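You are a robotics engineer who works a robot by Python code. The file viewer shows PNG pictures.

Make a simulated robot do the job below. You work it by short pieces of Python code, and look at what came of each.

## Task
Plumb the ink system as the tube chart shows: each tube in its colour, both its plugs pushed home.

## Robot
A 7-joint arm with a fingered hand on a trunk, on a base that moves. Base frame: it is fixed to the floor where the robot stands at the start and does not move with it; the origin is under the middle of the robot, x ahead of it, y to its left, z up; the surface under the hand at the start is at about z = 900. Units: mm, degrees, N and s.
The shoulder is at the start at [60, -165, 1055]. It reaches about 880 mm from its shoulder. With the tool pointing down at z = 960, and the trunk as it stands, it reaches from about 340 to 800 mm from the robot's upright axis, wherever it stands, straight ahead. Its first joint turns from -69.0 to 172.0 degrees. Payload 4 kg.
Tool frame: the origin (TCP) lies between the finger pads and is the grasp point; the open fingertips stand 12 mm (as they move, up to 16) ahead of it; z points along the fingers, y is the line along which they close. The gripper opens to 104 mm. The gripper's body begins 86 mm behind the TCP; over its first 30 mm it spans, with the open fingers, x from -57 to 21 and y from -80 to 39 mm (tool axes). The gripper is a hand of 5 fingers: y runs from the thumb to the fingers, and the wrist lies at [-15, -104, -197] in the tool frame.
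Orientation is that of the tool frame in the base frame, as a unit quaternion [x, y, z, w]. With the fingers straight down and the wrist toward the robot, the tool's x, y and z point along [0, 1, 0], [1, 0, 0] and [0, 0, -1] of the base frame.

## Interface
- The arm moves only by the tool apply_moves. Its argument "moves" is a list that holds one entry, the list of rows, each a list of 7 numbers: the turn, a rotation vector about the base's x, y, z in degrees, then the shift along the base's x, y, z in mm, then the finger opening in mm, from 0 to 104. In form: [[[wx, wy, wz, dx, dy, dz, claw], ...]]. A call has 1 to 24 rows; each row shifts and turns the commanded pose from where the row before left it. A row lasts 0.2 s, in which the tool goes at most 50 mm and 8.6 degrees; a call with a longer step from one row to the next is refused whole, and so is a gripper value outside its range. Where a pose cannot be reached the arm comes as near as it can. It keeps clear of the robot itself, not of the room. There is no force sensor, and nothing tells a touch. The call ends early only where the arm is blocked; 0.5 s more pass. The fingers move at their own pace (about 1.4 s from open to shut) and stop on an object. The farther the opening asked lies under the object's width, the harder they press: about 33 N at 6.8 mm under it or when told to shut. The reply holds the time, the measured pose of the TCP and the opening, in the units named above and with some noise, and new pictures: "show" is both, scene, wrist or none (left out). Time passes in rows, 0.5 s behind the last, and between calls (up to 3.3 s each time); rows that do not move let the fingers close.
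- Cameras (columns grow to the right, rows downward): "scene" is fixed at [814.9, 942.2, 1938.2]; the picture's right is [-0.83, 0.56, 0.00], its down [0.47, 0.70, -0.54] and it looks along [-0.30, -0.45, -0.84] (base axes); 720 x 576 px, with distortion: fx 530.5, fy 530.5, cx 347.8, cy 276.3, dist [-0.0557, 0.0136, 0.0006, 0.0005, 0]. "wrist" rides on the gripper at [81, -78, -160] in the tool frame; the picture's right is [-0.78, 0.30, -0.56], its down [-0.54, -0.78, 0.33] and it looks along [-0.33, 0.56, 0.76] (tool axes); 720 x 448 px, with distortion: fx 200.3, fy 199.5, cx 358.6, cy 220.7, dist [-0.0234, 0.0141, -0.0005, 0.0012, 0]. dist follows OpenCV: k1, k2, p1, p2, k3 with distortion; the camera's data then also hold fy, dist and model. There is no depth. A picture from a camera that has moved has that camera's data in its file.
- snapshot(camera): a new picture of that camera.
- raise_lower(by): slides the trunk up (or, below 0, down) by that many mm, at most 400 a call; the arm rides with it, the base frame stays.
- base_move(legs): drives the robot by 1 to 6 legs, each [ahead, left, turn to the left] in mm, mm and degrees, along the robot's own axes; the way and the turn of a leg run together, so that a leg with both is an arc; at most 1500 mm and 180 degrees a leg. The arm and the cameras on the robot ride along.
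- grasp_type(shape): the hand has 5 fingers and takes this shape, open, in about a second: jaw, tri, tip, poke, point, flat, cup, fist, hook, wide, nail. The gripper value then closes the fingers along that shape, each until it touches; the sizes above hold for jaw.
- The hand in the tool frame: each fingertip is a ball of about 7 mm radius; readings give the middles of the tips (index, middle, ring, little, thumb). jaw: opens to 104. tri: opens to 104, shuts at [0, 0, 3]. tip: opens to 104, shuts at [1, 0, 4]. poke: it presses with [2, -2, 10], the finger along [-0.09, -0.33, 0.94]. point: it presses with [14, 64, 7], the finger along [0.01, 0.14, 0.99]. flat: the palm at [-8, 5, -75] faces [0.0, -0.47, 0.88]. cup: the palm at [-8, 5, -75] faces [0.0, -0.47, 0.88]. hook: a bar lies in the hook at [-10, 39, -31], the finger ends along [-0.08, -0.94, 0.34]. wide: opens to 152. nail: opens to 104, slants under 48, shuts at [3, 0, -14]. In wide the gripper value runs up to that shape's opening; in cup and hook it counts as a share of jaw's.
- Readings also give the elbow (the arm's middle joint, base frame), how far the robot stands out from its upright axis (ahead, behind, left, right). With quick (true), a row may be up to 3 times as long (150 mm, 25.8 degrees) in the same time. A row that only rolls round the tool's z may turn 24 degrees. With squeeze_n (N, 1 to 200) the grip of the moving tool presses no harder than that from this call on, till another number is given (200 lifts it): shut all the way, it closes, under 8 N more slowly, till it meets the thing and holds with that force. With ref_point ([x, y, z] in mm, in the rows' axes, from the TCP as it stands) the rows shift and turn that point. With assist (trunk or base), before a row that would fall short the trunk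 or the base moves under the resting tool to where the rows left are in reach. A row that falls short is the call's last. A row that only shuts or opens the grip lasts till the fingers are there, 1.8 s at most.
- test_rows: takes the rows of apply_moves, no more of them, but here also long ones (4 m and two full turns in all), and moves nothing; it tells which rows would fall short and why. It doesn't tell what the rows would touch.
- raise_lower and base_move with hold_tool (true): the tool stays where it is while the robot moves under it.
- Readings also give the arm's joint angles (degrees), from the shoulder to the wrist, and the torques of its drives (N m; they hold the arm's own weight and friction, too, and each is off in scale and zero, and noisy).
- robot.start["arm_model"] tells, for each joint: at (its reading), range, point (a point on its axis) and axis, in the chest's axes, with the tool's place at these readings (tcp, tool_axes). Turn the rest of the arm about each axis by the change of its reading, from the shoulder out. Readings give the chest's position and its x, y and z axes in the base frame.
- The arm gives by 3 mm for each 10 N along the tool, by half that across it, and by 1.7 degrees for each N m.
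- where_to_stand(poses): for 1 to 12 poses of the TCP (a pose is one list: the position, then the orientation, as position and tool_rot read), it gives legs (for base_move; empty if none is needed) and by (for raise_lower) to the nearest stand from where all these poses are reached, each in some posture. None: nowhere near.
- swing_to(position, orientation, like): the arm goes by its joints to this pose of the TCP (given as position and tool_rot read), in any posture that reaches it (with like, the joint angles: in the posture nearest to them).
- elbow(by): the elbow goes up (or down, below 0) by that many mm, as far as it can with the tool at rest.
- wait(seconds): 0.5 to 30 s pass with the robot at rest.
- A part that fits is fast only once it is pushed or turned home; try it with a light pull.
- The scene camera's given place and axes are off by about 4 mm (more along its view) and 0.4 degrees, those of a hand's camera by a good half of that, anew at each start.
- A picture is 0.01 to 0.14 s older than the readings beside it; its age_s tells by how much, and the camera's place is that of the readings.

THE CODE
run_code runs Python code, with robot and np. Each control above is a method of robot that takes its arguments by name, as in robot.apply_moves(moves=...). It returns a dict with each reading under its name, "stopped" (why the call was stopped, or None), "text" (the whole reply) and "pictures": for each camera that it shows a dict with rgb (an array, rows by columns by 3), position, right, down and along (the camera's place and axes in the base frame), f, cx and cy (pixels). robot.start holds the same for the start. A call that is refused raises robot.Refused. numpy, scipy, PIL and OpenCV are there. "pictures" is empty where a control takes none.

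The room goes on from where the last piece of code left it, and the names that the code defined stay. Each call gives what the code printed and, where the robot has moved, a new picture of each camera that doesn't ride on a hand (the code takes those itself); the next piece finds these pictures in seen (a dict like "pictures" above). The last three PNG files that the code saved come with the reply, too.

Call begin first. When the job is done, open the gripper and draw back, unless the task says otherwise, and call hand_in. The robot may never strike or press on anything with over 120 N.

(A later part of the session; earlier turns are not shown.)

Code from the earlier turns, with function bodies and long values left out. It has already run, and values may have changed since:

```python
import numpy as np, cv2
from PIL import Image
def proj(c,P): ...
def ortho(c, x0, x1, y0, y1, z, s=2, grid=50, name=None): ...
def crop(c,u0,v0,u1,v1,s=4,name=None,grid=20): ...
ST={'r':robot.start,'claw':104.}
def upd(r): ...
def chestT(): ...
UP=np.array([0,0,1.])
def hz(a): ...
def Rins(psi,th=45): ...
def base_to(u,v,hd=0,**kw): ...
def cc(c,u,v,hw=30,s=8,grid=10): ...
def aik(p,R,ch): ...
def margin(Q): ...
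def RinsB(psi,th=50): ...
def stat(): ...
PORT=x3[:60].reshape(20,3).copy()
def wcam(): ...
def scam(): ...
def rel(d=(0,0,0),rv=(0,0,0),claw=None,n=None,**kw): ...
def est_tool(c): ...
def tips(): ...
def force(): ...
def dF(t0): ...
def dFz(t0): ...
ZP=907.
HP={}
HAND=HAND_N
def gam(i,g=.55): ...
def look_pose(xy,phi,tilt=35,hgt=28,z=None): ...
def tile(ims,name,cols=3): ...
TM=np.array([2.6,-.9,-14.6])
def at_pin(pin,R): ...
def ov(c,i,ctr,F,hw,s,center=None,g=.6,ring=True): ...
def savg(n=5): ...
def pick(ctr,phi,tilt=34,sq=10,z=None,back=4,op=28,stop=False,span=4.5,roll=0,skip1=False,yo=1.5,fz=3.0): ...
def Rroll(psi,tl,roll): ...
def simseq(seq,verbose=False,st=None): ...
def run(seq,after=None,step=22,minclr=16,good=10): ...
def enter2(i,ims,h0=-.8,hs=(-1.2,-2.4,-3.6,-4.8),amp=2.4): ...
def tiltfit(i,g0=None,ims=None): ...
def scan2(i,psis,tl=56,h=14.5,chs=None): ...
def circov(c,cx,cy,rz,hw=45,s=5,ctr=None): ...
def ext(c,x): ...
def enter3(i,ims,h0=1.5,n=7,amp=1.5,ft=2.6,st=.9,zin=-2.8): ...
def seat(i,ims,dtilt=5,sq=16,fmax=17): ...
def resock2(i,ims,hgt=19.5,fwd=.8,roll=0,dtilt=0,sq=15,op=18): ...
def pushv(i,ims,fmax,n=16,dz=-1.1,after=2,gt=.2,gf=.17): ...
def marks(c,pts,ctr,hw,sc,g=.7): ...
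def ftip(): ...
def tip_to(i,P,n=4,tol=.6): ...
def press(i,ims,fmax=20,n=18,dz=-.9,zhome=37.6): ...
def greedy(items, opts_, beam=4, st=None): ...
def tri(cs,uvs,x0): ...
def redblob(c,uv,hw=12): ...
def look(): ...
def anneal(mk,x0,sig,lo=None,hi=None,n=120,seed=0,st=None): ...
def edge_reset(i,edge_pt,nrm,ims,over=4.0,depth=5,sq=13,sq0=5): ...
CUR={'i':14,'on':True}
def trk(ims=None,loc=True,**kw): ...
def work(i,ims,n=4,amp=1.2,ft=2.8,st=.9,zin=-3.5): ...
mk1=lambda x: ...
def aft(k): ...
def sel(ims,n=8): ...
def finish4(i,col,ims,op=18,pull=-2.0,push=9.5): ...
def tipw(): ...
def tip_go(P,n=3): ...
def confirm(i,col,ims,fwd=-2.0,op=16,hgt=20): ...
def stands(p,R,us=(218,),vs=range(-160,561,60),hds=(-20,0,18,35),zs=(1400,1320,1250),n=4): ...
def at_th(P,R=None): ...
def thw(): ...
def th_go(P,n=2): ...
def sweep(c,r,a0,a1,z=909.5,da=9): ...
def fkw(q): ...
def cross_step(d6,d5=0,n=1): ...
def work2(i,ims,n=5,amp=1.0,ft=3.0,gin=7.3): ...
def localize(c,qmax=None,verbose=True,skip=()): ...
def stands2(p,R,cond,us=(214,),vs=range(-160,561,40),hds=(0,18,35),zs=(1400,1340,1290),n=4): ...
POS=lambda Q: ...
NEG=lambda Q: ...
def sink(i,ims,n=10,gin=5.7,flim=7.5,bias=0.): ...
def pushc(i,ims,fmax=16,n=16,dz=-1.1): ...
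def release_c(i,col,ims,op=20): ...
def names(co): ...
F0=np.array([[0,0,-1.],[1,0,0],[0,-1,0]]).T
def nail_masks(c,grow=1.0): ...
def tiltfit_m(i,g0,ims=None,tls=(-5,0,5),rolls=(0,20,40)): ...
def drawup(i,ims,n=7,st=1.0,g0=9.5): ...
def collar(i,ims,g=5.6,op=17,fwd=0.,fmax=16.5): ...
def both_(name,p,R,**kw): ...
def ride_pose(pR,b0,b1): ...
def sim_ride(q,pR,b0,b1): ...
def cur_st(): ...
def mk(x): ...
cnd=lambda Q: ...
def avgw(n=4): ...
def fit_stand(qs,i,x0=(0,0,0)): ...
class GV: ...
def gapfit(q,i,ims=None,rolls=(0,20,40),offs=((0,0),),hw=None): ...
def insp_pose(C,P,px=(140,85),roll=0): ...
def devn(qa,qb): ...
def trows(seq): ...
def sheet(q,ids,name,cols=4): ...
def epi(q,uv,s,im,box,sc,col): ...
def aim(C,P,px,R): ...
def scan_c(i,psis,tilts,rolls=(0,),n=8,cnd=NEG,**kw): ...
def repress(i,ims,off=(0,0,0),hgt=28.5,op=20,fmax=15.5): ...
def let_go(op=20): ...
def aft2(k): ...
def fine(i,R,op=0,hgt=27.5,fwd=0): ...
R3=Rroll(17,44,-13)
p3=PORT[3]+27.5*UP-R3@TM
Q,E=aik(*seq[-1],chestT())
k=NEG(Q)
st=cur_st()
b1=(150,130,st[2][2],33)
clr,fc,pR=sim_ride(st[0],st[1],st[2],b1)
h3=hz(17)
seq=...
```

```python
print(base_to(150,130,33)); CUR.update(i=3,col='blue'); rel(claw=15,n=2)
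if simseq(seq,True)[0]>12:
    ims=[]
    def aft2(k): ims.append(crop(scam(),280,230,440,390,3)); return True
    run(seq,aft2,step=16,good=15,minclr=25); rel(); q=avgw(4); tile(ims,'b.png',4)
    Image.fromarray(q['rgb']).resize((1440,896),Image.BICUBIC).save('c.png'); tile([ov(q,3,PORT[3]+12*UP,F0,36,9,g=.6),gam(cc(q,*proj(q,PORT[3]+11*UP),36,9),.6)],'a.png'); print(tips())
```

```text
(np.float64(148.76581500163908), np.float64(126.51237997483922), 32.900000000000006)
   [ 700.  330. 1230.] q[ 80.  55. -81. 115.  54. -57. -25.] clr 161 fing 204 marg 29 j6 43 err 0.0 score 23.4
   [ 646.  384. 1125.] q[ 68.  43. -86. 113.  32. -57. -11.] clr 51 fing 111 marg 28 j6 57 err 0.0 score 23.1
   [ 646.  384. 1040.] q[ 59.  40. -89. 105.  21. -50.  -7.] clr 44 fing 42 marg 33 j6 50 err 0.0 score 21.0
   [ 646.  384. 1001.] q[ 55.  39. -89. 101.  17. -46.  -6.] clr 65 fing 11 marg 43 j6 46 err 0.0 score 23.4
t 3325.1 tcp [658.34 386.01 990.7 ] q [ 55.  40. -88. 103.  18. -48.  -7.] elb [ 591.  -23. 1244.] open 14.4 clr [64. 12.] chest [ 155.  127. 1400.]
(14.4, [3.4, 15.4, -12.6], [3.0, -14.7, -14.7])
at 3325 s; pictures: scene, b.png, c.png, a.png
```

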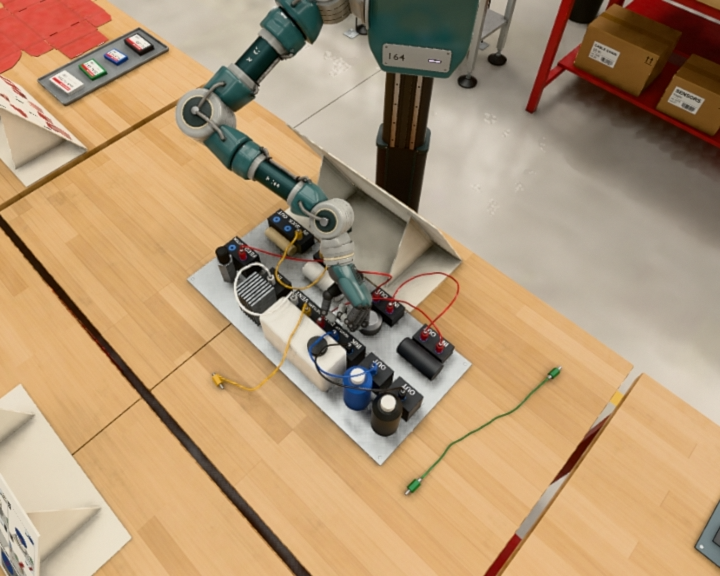

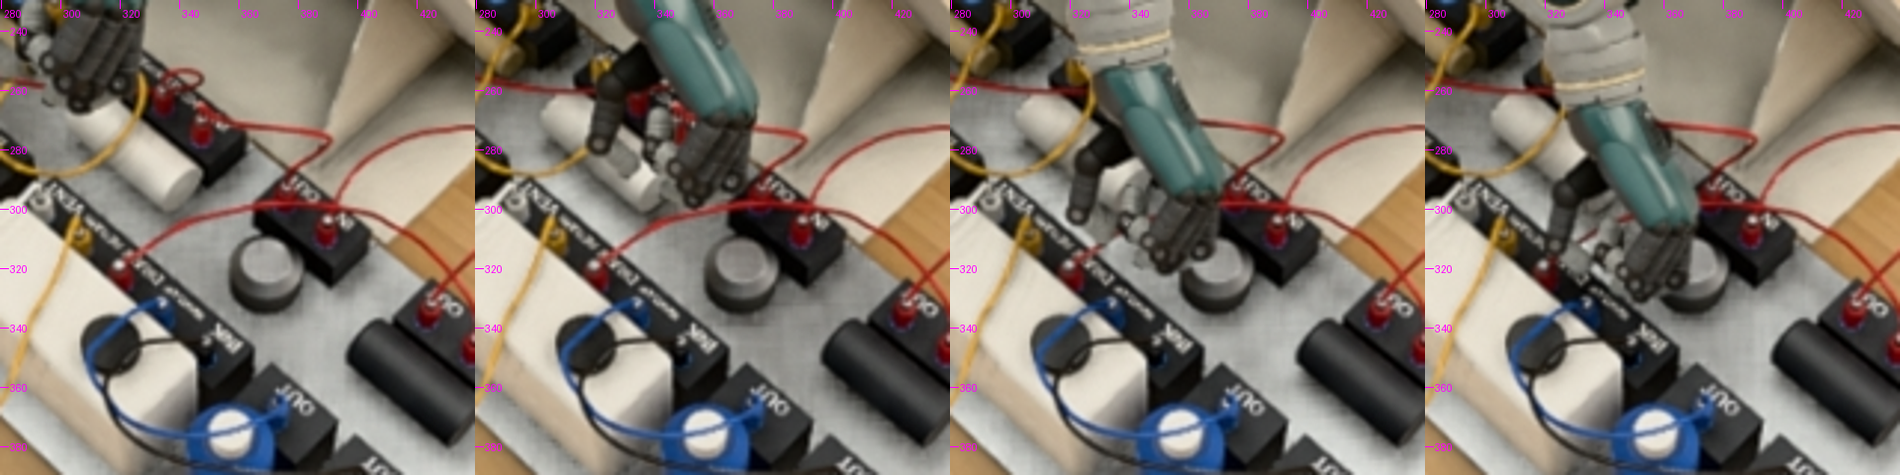

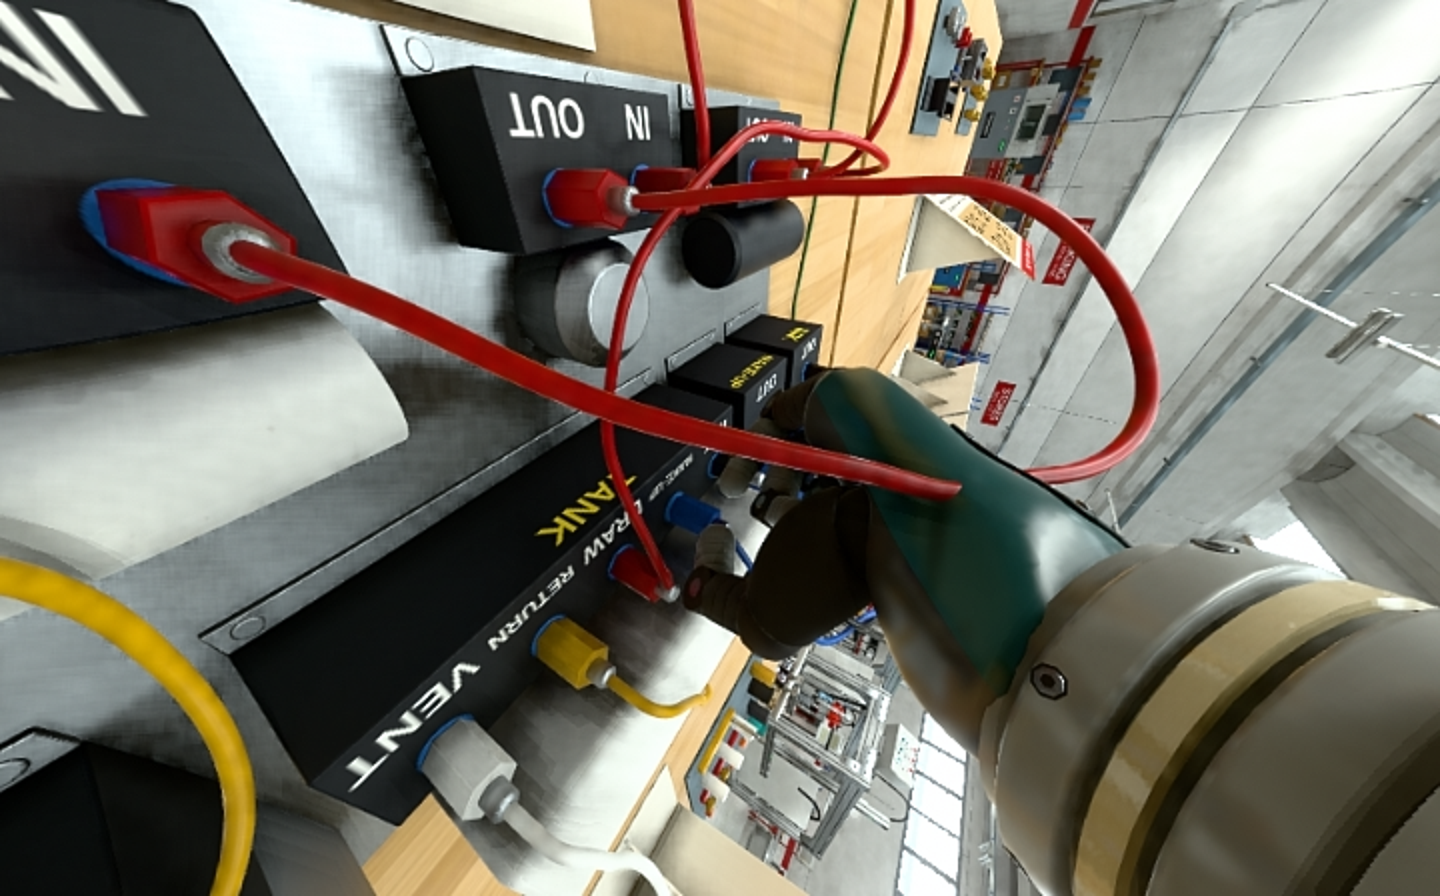

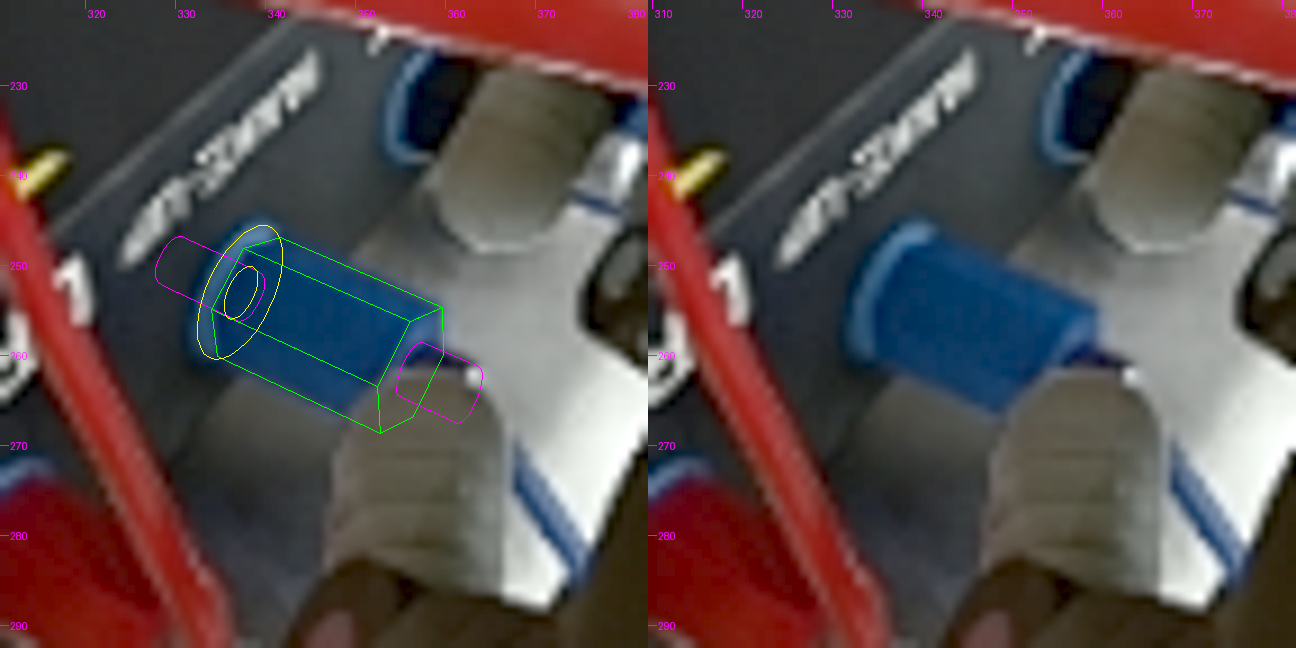

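```python
ims=[]; print(repress(3,ims,off=tuple(-.8*h3+[0,.2,0]),hgt=28.8,op=15)); tile(sel(ims,8),'a.png',4)
```

```text
[ 0.38 -0.31 -1.55]
(8.9, [3.6, 11.4, -13.5], [2.4, -13.5, -14.6]) [ 1.9  2.1 -0.3]
not on the collar
False
at 3330 s; pictures: scene, a.png
```

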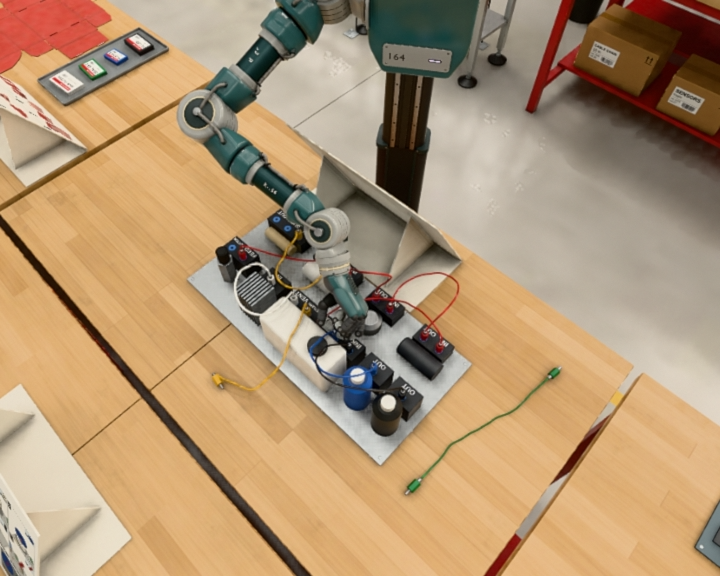

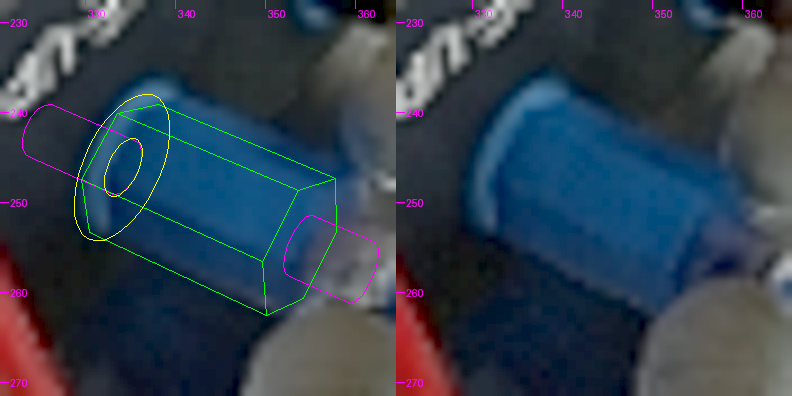

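```python
ims=[]; y3=np.cross(UP,h3); rel(claw=14,n=2); rel(1.2*y3+[0,0,2.2]); rel(); HP['t0']=t0=force()[0]; rel(claw=0,squeeze_n=10); rel(n=2); print(tips(),dF(t0).round(1))
q=wcam(); ims.append(gam(cc(q,*proj(q,PORT[3]+14*UP),22,9),.55))
def press_loop(i,ims,fmax=15.5):
    t0=HP['t0']
    for k in range(12):
        F=dF(t0); m=np.clip(F*.15,-.6,.6); rel([m[0],m[1],-1.1]); f=dFz(t0); q=wcam(); p,R=est_tool(q); print(round(f,1),dF(t0).round(1),(p+R@TM-PORT[i]).round(1),tips())
        if k%2: ims.append(gam(cc(q,*proj(q,PORT[i]+14*UP),22,9),.55))
        if f>fmax or ST['r']['fingertips'][0][0]>7.5 or ST['r']['opening']<3: break
    qb=avgw(); ims.append(gam(cc(qb,*proj(qb,PORT[i]+14*UP),22,9),.55))
if 3.5<ST['r']['opening']<8.2: press_loop(3,ims)
tile(sel(ims,8),'a.png',4)
```

```text
(5.5, [4.2, 9.3, -13.5], [3.3, -11.4, -15.6]) [1.  2.2 2.1]
4.9 [0.2 1.1 4.2] [-0.7  2.5 31.2] (5.5, [4.2, 9.3, -13.5], [3.3, -11.4, -15.6])
4.6 [0.8 1.7 3.4] [-0.7  2.5 31.1] (5.5, [4.2, 9.3, -13.5], [3.3, -11.4, -15.6])
7.2 [-0.5  0.3  7.1] [-0.2  4.1 31.2] (5.9, [4.2, 9.3, -13.5], [3.3, -11.4, -15.6])
9.6 [-0.1  1.3  8.9] [-0.5  4.5 31.5] (5.8, [3.9, 9.3, -13.0], [1.8, -10.6, -16.1])
9.6 [1.1 1.9 8.3] [-0.   4.9 30.2] (5.8, [3.9, 9.3, -13.0], [1.8, -10.6, -16.1])
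10.3 [-0.3 -0.1 10.4] [ 0.1  5.4 28.6] (5.9, [3.9, 9.3, -13.0], [2.2, -11.1, -17.2])
11.2 [ 0.7  1.7 10. ] [ 0.   5.3 28.6] (5.9, [3.9, 9.3, -13.0], [2.2, -11.1, -17.2])
12.5 [-0.9 -0.9 13.2] [-0.9  4.6 29.9] (5.9, [3.9, 9.3, -13.0], [2.2, -11.1, -17.2])
13.5 [-1.7 -0.6 14.2] [-0.7  4.7 29.8] (6.0, [3.9, 9.3, -13.0], [2.2, -11.1, -17.2])
15.4 [-1.2 -1.4 16.5] [ 0.1  4.5 29.1] (6.3, [3.9, 9.3, -13.0], [2.2, -11.1, -17.2])
16.4 [-1.4 -2.2 18. ] [ 0.1  4.5 29.1] (6.3, [3.9, 9.3, -13.0], [2.2, -11.1, -17.2])
at 3338 s; pictures: scene, a.png
```

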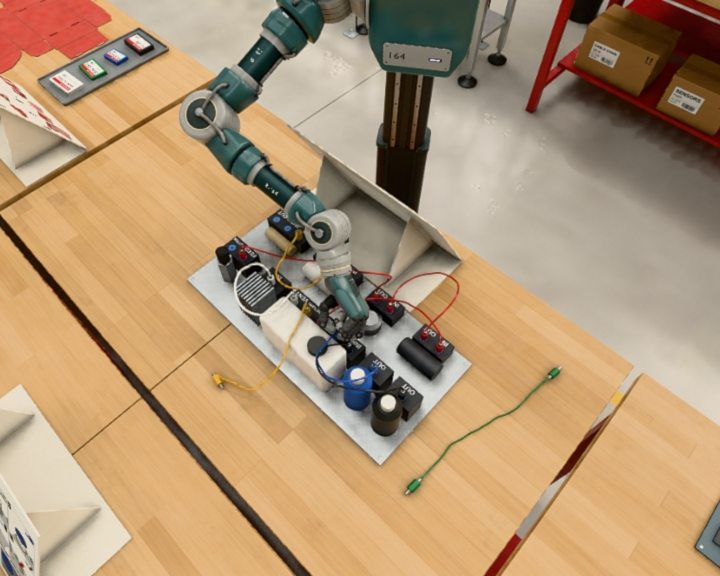

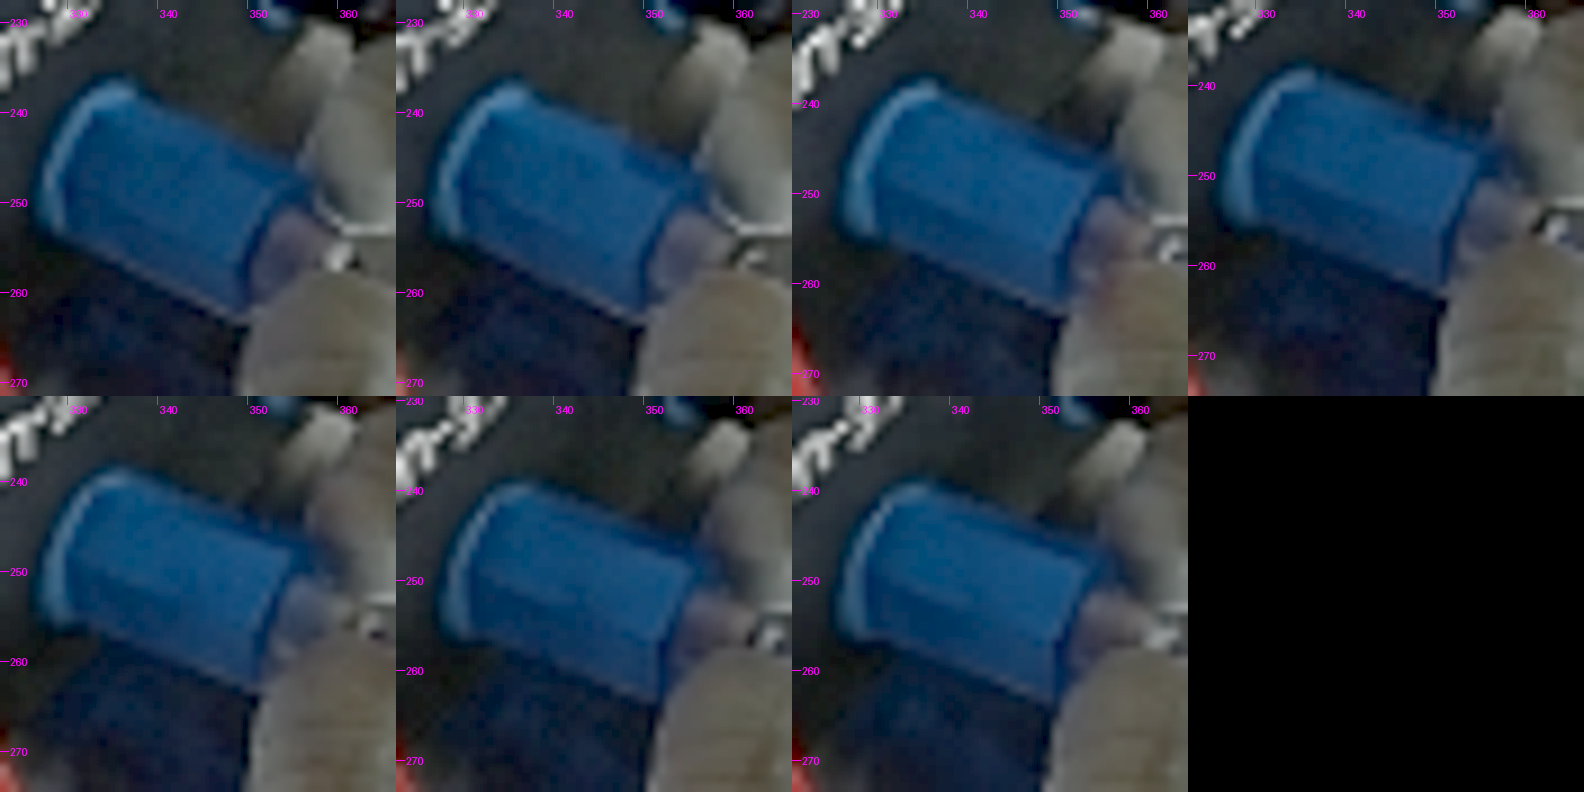

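```python
ims=[]
def snapi(i):
    qb=avgw(3); p,R=est_tool(qb); print(round(dFz(HP['t0']),1),dF(HP['t0']).round(1),(p+R@TM-PORT[i]).round(1),tips()); ims.append(gam(cc(qb,*proj(qb,PORT[i]+14*UP),22,9),.55))
rel([0,0,3.5]); snapi(3)
for k in range(3): rel(-1.0*y3); snapi(3)
for k in range(4):
    rel([0,0,-1.1]); snapi(3)
    if dFz(t0)>15.5: break
tile(ims,'a.png',4)
```

```text
11.2 [ 0.6  1.5 10.2] [-0.2  5.4 28.9] (6.3, [3.9, 9.3, -13.0], [2.2, -11.1, -17.2])
12.0 [ 0.9  2.8 10.1] [-0.5  4.8 28.8] (6.3, [4.4, 9.3, -12.9], [2.2, -11.1, -17.2])
12.2 [1.8 3.9 9.4] [-0.5  4.7 28.8] (6.3, [4.4, 9.3, -12.9], [2.2, -11.1, -17.2])
12.0 [1.1 4.3 9.2] [-1.   4.7 29. ] (6.3, [4.4, 9.3, -12.9], [2.2, -11.1, -17.2])
13.4 [-1.7  1.8 12.6] [-0.8  4.6 29. ] (6.3, [4.4, 9.3, -12.9], [2.2, -11.1, -17.2])
15.3 [ 1.4  3.4 13. ] [-0.6  3.6 28.8] (6.3, [4.4, 9.3, -12.9], [2.2, -11.1, -17.2])
17.6 [ 0.1  0.8 17.1] [-0.7  3.6 28.4] (6.4, [4.4, 9.3, -12.9], [2.2, -11.1, -17.2])
at 3341 s; pictures: scene, a.png
```

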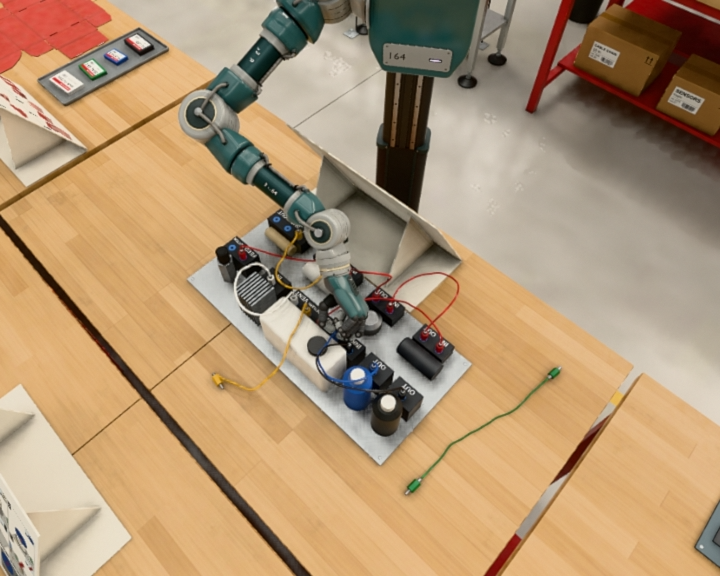

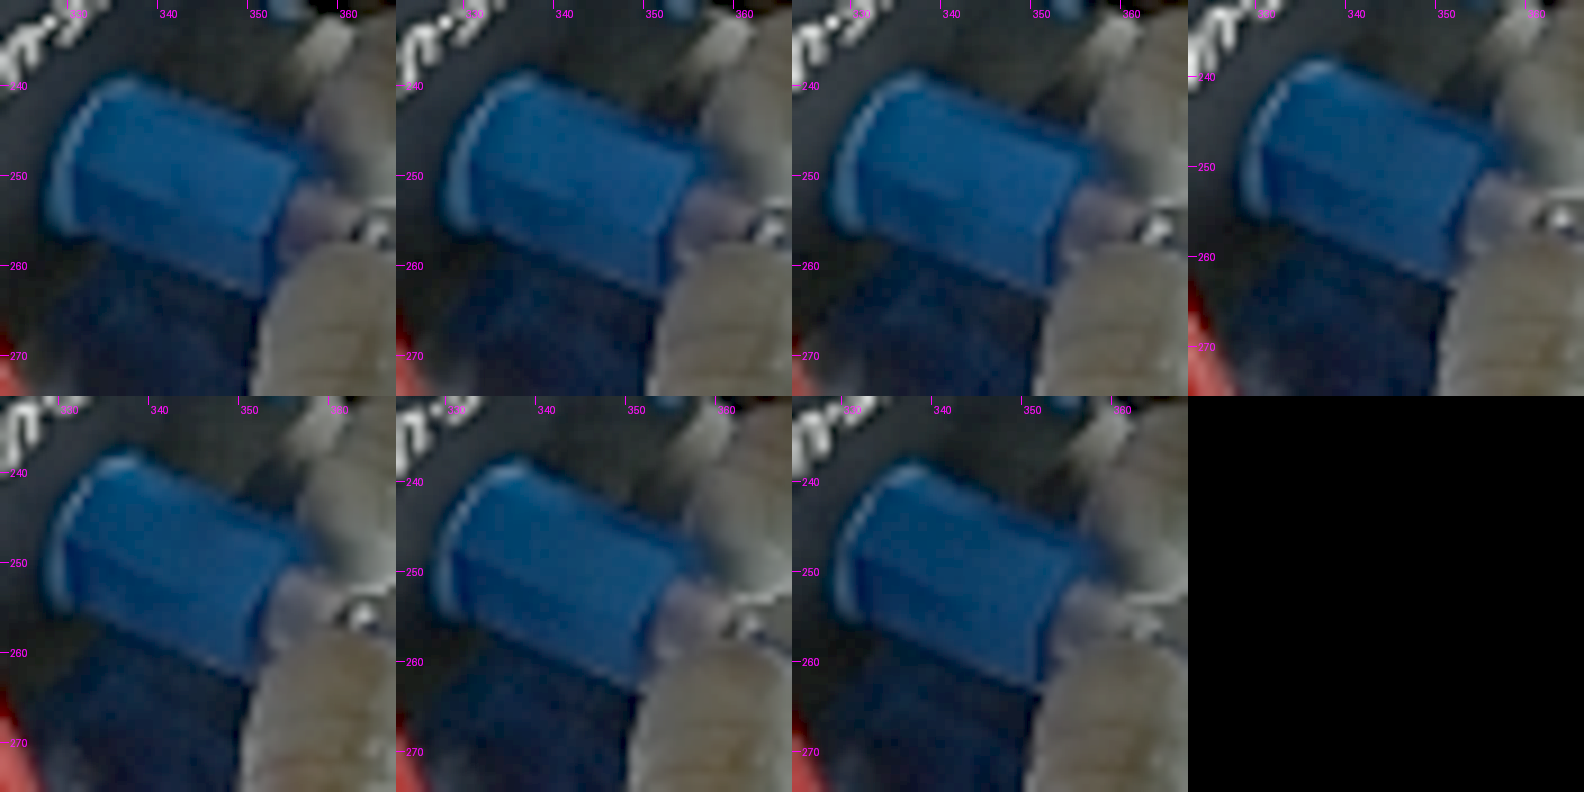

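```python
ims=[]
for k in range(2): rel(-.9*y3+[0,0,.3]); snapi(3)
rel([0,0,-.8]); snapi(3)
t0=HP['t0']; f=dFz(t0)
for k in range(8):
    if f<4: break
    rel(.15*y3+[0,0,2.0]); f=dFz(t0)
rel(claw=14,n=2); rel([0,0,2]); snapi(3); rel(-20*h3+[0,0,6]); rel(); q=avgw(5)
ims.append(gam(cc(q,*proj(q,PORT[3]+11*UP),22,9),.55)); ims+=sheet(q,[2,3,4],None); tile(ims,'a.png',4)
```

```text
17.9 [ 1.   3.7 15.5] [-0.6  3.5 28.4] (6.4, [4.4, 9.3, -12.9], [2.2, -11.1, -17.2])
18.1 [ 1.   5.2 14.7] [-0.6  3.4 28.4] (6.4, [4.4, 9.3, -12.9], [2.2, -11.1, -17.2])
18.1 [-0.5  3.8 15.9] [-0.7  3.4 28.4] (6.4, [4.4, 9.3, -12.9], [2.2, -11.1, -17.2])
-1.0 [-0.9 -0.2 -0.6] [-0.2 -1.7 31.1] (15.1, [2.7, 15.0, -14.2], [3.0, -15.0, -14.2])
at 3348 s; pictures: scene, a.png
```

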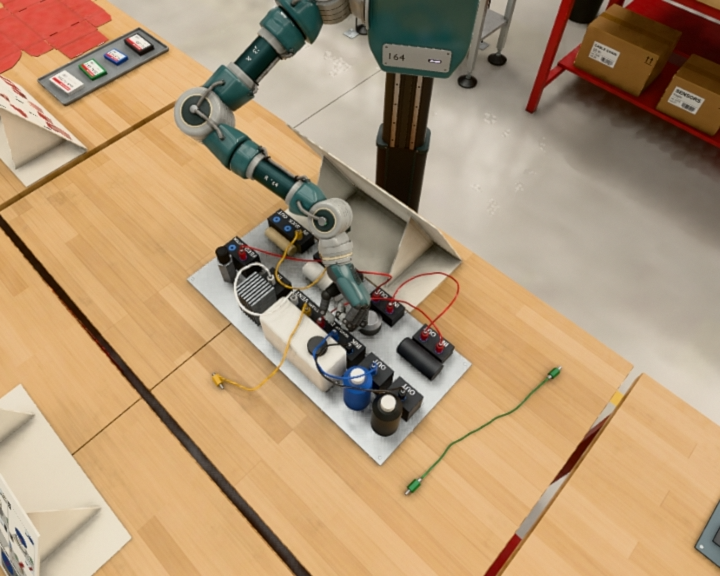

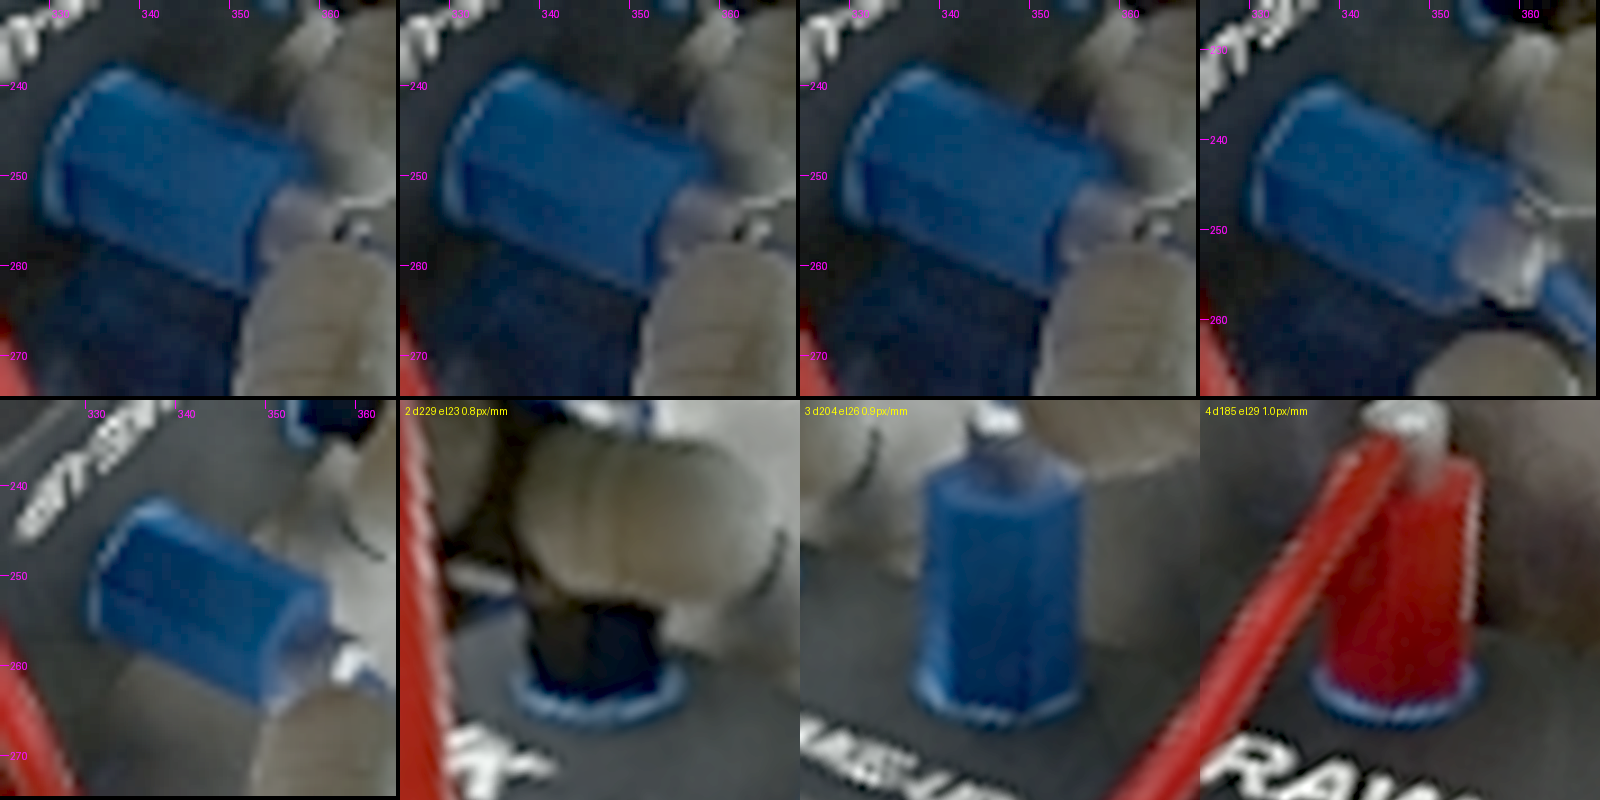

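```python
seq=[at_pin(PORT[3]-22*h3+[0,0,80],R3),at_pin(PORT[3]-22*h3+[0,0,170],R3),at_pin([690,400,1260],RinsB(10,40))]
ims=[]; run(seq,aft2,step=20,good=12,minclr=25); tile(ims,'b.png',3)
s=savg(3); ortho(s,330,830,600,860,907,s=2.5,grid=50,name='or.png')
lp=look_pose((388,760),175,33)
st=cur_st()
for b1 in [(205,420,st[2][2],33),(205,500,st[2][2],33),(205,555,st[2][2],33)]:
    clr,fc,pR=sim_ride(st[0],st[1],st[2],b1); print(b1,clr,fc,pR[0])
    seq=[at_pin([520,770,1150],RinsB(0,10)),(lp[0]+[0,0,70],lp[1]),lp]; print(simseq(seq,True,st=(st[0],pR,b1))[0])
```

```text
t 3354.0 tcp [ 700.72  402.46 1250.6 ] q [ 78.  45. -73. 111.  52. -60. -10.] elb [ 624.  -35. 1356.] open 15.0 clr [163. 237.] chest [ 154.  128. 1401.]
(205, 420, np.float64(1400.6), 33) 161.7415627433719 228.1817503805571 [ 756.4   697.03 1250.6 ]
   [ 520.  770. 1150.] q[ 66.  21. -77. 114.  44. -74.  29.] clr 128 fing 222 marg 29 j6 62 err 0.0 score 23.4
   [ 391.  746. 1005.] q[ 39.  24. -78. 105.  57. -45.  29.] clr 39 fing 98 marg 30 j6 45 err 0.0 score 18.9
   [391. 746. 935.] q[ 36.  22. -81.  94.  60. -36.  20.] clr 22 fing 28 marg 44 j6 36 err 0.0 score 11.0
11.334299502302633
(205, 500, np.float64(1400.6), 33) 161.5187888037257 228.1817503805571 [ 756.4   777.03 1250.6 ]
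   [ 520.  770. 1150.] q[ 64.  34. -77. 128.  44. -75.  30.] clr 132 fing 242 marg 16 j6 62 err 0.0 score 20.0
   [ 391.  746. 1005.] q[ 37.  37. -80. 117.  55. -41.  31.] clr 55 fing 98 marg 16 j6 41 err 0.0 score 20.0
   [391. 746. 935.] q[ 34.  35. -84. 106.  57. -32.  22.] clr 39 fing 28 marg 32 j6 32 err 0.0 score 18.5
18.891240240250674
(205, 555, np.float64(1400.6), 33) 161.48443908354452 228.1817503805571 [ 756.4   832.03 1250.6 ]
   [ 520.  770. 1150.] q[ 62.  44. -76. 137.  44. -73.  30.] clr 135 fing 242 marg 7 j6 61 err 0.0 score 9.4
   [ 391.  746. 1005.] q[ 36.  47. -83. 124.  54. -36.  30.] clr 68 fing 98 marg 7 j6 36 err 0.0 score 9.7
   [391. 746. 935.] q[ 33.  43. -87. 112.  56. -28.  22.] clr 52 fing 28 marg 26 j6 28 err 0.0 score 23.0
9.689524791368402
at 3354 s; pictures: scene, b.png, or.png
```

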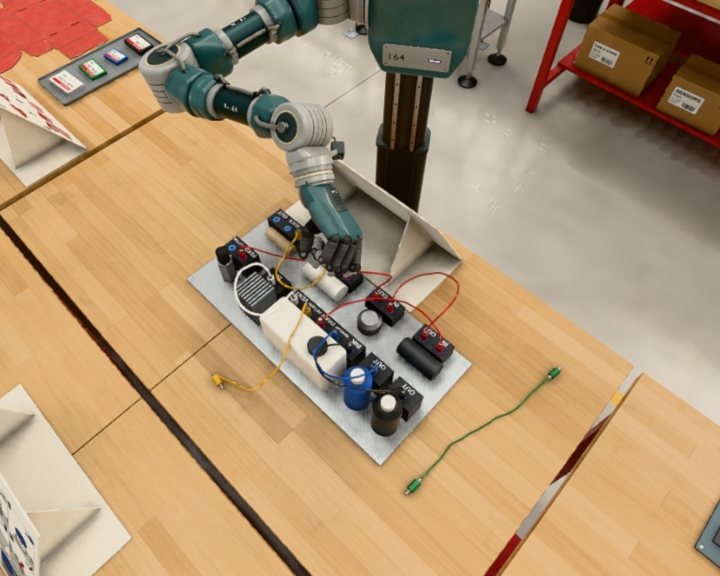

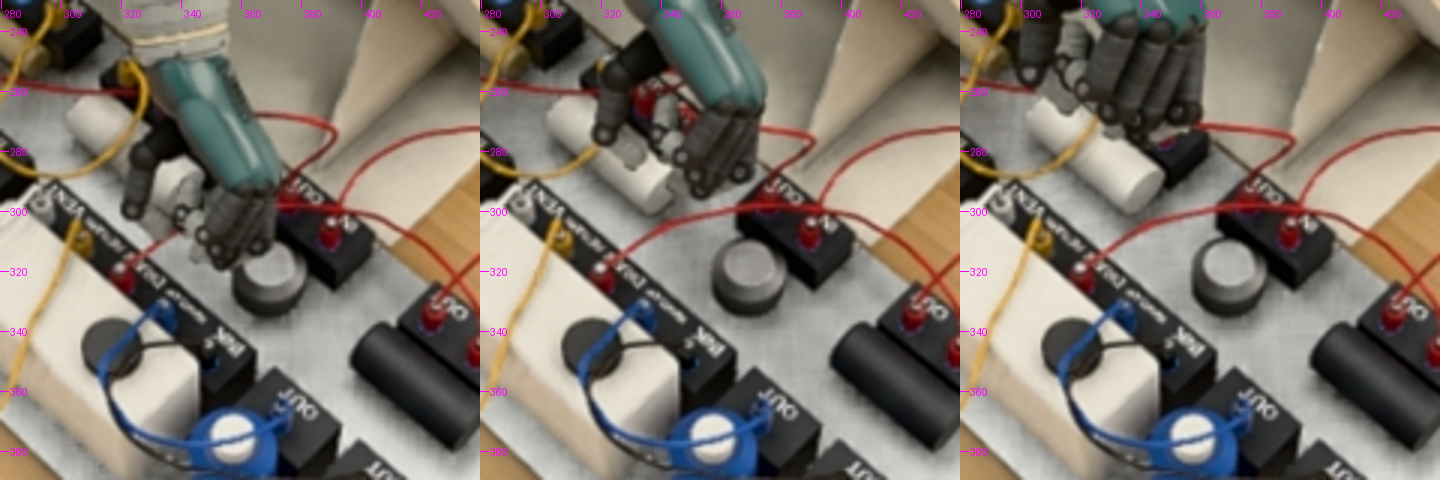

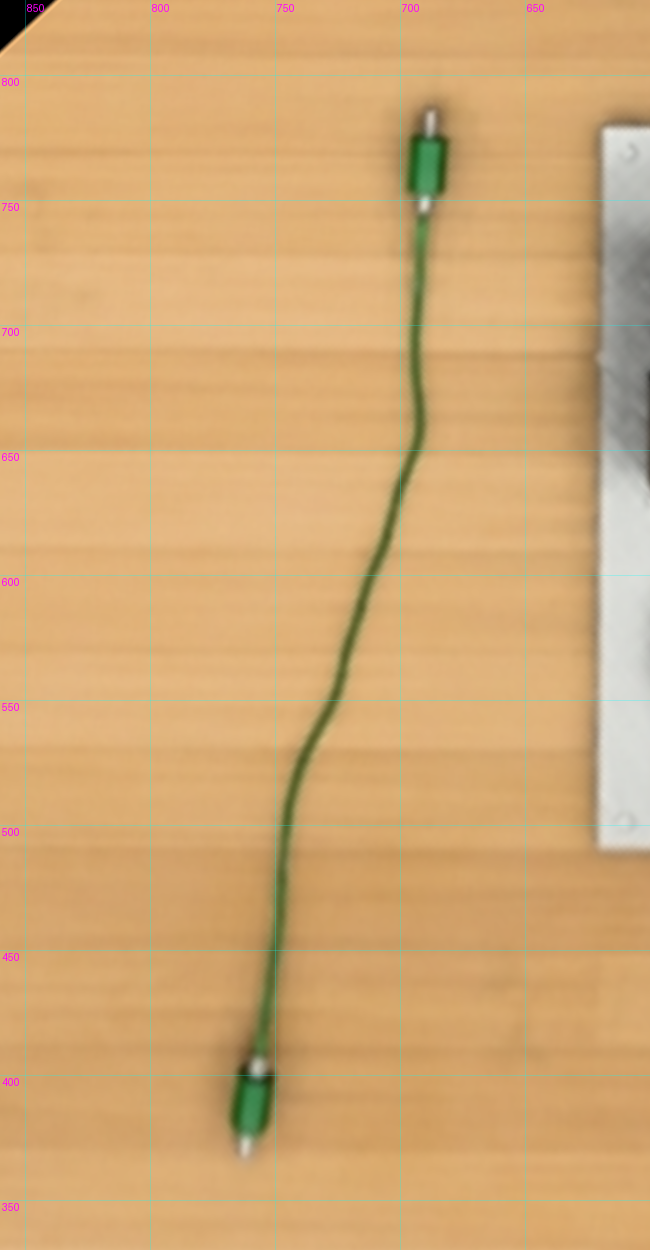

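```python
CUR.update(i=-1,col='green',tube=False); print(base_to(205,500,33)); rel(claw=40,n=2)
seq=[at_pin([520,770,1150],RinsB(0,10)),(lp[0]+[0,0,70],lp[1]),lp]
ok=run(seq,step=22,good=21,minclr=35)
st=cur_st()
def mk(x): return [at_pin([400,760,980],Rins(175,33)),at_pin([520,750,1130],RinsB(x[0],x[1])),at_pin([720,720,1290],RinsB(x[2],x[3])),at_pin([880,x[6],1330],RinsB(x[4],x[5]))]
x=anneal(mk,[0,0,0,15,5,25,620],[8,8,8,8,8,8,30],lo=[-30,-30,-30,-20,-30,-10,520],hi=[30,30,30,40,40,45,760],n=60); sc,st1=simseq(mk(x),True)
b1=(205,-165,st1[2][2],33); clr,fc,pR=sim_ride(st1[0],st1[1],st1[2],b1); print(clr,fc,pR[0])
```

```text
(np.float64(206.8809272514269), np.float64(504.3040867766092), 33.0)
elbow 40 [ 48.  38. -93. 118.  51. -34.  41.]
t 3366.7 tcp [386.28 748.8  923.6 ] q [ 44.  35. -97. 107.  53. -25.  33.] elb [ 609.  358. 1193.] open 40.0 clr [71. 29.] chest [ 210.  502. 1401.]

t 3366.7 tcp [386.28 748.8  923.6 ] q [ 44.  35. -97. 107.  53. -25.  33.] elb [ 609.  358. 1193.] open 40.0 clr [71. 29.] chest [ 210.  502. 1401.]
score 23.8 [0.0, -10.0, 2.0, 15.0, 11.0, 30.0, 736.0] 7
   [400. 760. 980.] q[ 48.  36. -94. 112.  55. -30.  36.] clr 85 fing 73 marg 32 j6 30 err 0.0 score 23.4
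   [ 520.  750. 1130.] q[ 73.  45. -89. 124.  67. -50.  28.] clr 98 fing 94 marg 20 j6 33 err 0.0 score 23.3
   [ 720.  720. 1290.] q[ 93.  53. -81. 109.  83. -62.  -5.] clr 160 fing 230 marg 21 j6 51 err 0.0 score 23.3
   [ 880.  736. 1330.] q[ 93.  46. -79.  79.  90. -58. -45.] clr 182 fing 290 marg 39 j6 58 err 0.0 score 23.5
183.34262109355356 332.1157968189616 [ 886.73   68.46 1318.37]
at 3367 s; pictures: scene
```

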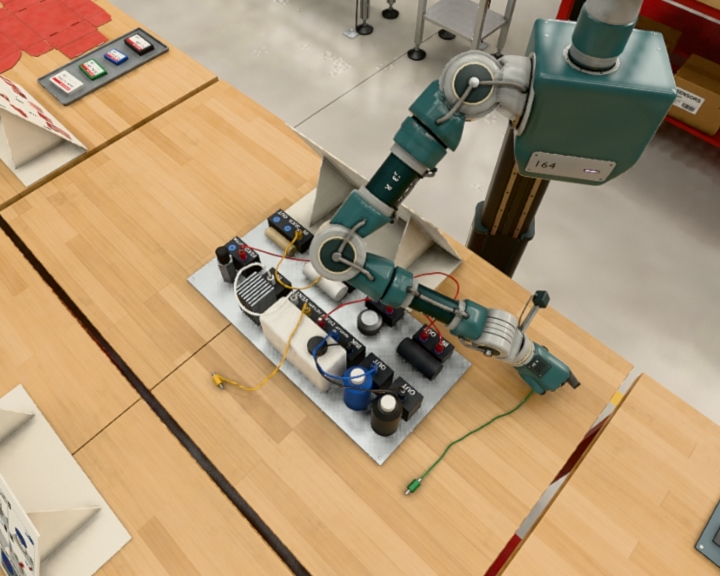

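```python
st2=(st1[0],pR,b1)
def mk2(x): return [at_pin([770,-170,1300],RinsB(x[0],x[1])),at_pin([765,-175,1235],RinsB(x[0],x[1])),at_pin([680,-130,1130],RinsB(x[2],x[3])),at_pin([590,-115,1000],RinsB(x[4],x[5])),at_pin([570,-115,935],Rins(x[4]+180,x[6]))]
for bb in [(205,-165,33),(100,-165,33),(50,-165,10)]:
    print(bb); b1_=(bb[0],bb[1],st1[2][2],bb[2]); 
    simseq([('b',bb[0],bb[1],bb[2],1400)]+mk2([5,20,0,10,0,-10,22]),True,st=st2)
simseq(mk2([15,25,0,10,0,-10,22])[:2]+[at_pin([690,-60,1130],RinsB(30,45)),at_pin([665,50,1030],RinsB(35,57)),at_pin([665,60,990],RinsB(35,57))],True,st=st2)[0]
```

```text
(205, -165, 33)
   ('b', 205, -165, 33, 1400) q[ 93.  46. -78.  79.  90. -58. -45.] clr 330 fing 0 marg 57 j6 58 err 0.0 score 23.7
   [ 770. -170. 1300.] q[ 90.  87. -76. 113. 104. -62. -43.] clr 331 fing 329 marg 31 j6 58 err 0.0 score 23.4
   [ 765. -175. 1235.] q[ 84.  90. -82. 116. 101. -52. -46.] clr 331 fing 306 marg 28 j6 52 err 0.0 score 23.4
   [ 680. -130. 1130.] q[ 74.  85. -91. 126.  81. -39. -20.] clr 244 fing 197 marg 18 j6 39 err 0.0 score 22.8
   [ 590. -115. 1000.] q[  61.   74. -101.  118.   87.  -26.  -21.] clr 165 fing 92 marg 18 j6 26 err 0.0 score 23.2
   [ 570. -115.  935.] q[  52.   67. -100.  104.  116.  -26.  -46.] clr 91 fing 27 marg 32 j6 25 err 0.1 score 23.2
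(100, -165, 33)
   ('b', 100, -165, 33, 1400) q[ 93.  32. -75.  42.  99. -62. -72.] clr 318 fing 0 marg 40 j6 58 err 0.0 score 23.4
   [ 770. -170. 1300.] q[ 87.  76. -74.  89. 107. -66. -58.] clr 334 fing 329 marg 48 j6 62 err 0.0 score 23.5
   [ 765. -175. 1235.] q[ 80.  78. -77.  91. 107. -57. -61.] clr 347 fing 306 marg 53 j6 57 err 0.0 score 23.6
   [ 680. -130. 1130.] q[ 72.  77. -84. 104.  98. -44. -41.] clr 244 fing 197 marg 40 j6 44 err 0.0 score 23.5
   [ 590. -115. 1000.] q[ 59.  70. -90.  99. 112. -37. -46.] clr 165 fing 92 marg 40 j6 37 err 0.0 score 23.5
   [ 570. -115.  935.] q[ 50.  61. -89.  84. 127. -43. -59.] clr 91 fing 27 marg 37 j6 39 err 0.0 score 23.4
(50, -165, 10)
   ('b', 50, -165, 10, 1400) q[ 93.  -9. -44.  10.  74. -54. -89.] clr 279 fing 0 marg 8 j6 54 err 58.4 score -47.5
   [ 770. -170. 1300.] q[ 91.  -9. -19.  10.  51. -59. -89.] clr 280 fing 322 marg 8 j6 59 err 46.8 score -100.0
   [ 770. -170. 1300.] q[ 88.  88. -75. 112. 109. -60. -58.] clr 332 fing 328 marg 32 j6 58 err 0.0 score 23.4
   [ 765. -175. 1235.] q[ 82.  91. -81. 115. 107. -50. -63.] clr 332 fing 305 marg 29 j6 50 err 0.0 score 23.4
   [ 690.  -60. 1130.] q[ 67.  80. -92. 127.  55. -18. -40.] clr 200 fing 151 marg 17 j6 18 err 0.1 score 21.3
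   [ 665.   50. 1030.] q[ 37.  55. -74. 113.   3. -18. -15.] clr 109 fing 28 marg 18 j6 18 err 0.0 score 23.0
   [665.  60. 990.] q[ 32.  50. -72. 106.  -2. -15. -14.] clr 71 fing 12 marg 38 j6 15 err 0.0 score 23.2
at 3367 s; pictures: none, as the robot has not moved
```

```python
ok=pick(np.array([388,760,ZP]),173,tilt=35,roll=0,yo=0,fz=4.5,back=3.0); print(ok)
if ok and ST['r']['opening']>8.5:
    rel(claw=0,squeeze_n=12,n=1); ims=[]
    run(mk(x),aft,step=24); print(tips()); trk(ims); tile(ims,'a.png',3)
```

```text
fit1 [390.3  757.9  170.51   2.22] 7.6
fit2 [389.56 758.92 171.09   1.91] 7.6
touch [1.6 4.3 6. ] pin [393.83 757.69 908.51]
fit3 [390.47 759.07 168.38   2.57] 9.4 in tool [  3.89   0.48 -11.4 ]
(8.9, [3.9, 10.1, -13.0], [3.0, -14.3, -14.2])
(8.8, [3.3, 11.8, -13.1], [2.3, -14.5, -14.5])
  fit2 [(63, -5.0, 52), (58, -2.5, 50), (54, 0.0, 53), (50, 2.5, 60), (46, 5.0, 72), (42, 7.5, 88)]
  grip: along 2.9 shallow 3.5 theta 58.1 yaw -2.1 off flats 22
     tip [22.52 -2.15  1.9 ]
True
t 3386.2 tcp [ 887.92  735.74 1319.9 ] q [ 93.  46. -78.  81.  89. -58. -43.] elb [ 682.  343. 1419.] open 7.4 clr [179. 360.] chest [ 210.  502. 1397.]
(7.4, [3.2, 10.7, -13.0], [2.3, -14.5, -14.5])
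  fit2 [(84, -5.0, 93), (82, -2.5, 92), (78, 0.0, 100), (72, 2.5, 113), (66, 5.0, 126), (58, 7.5, 126)]
  grip: along 1.3 shallow 6.3 theta 82.4 yaw -2.7 off flats 26
     tip [25.41 -2.65 -4.85]
at 3387 s; pictures: scene, pk.png, a.png
```

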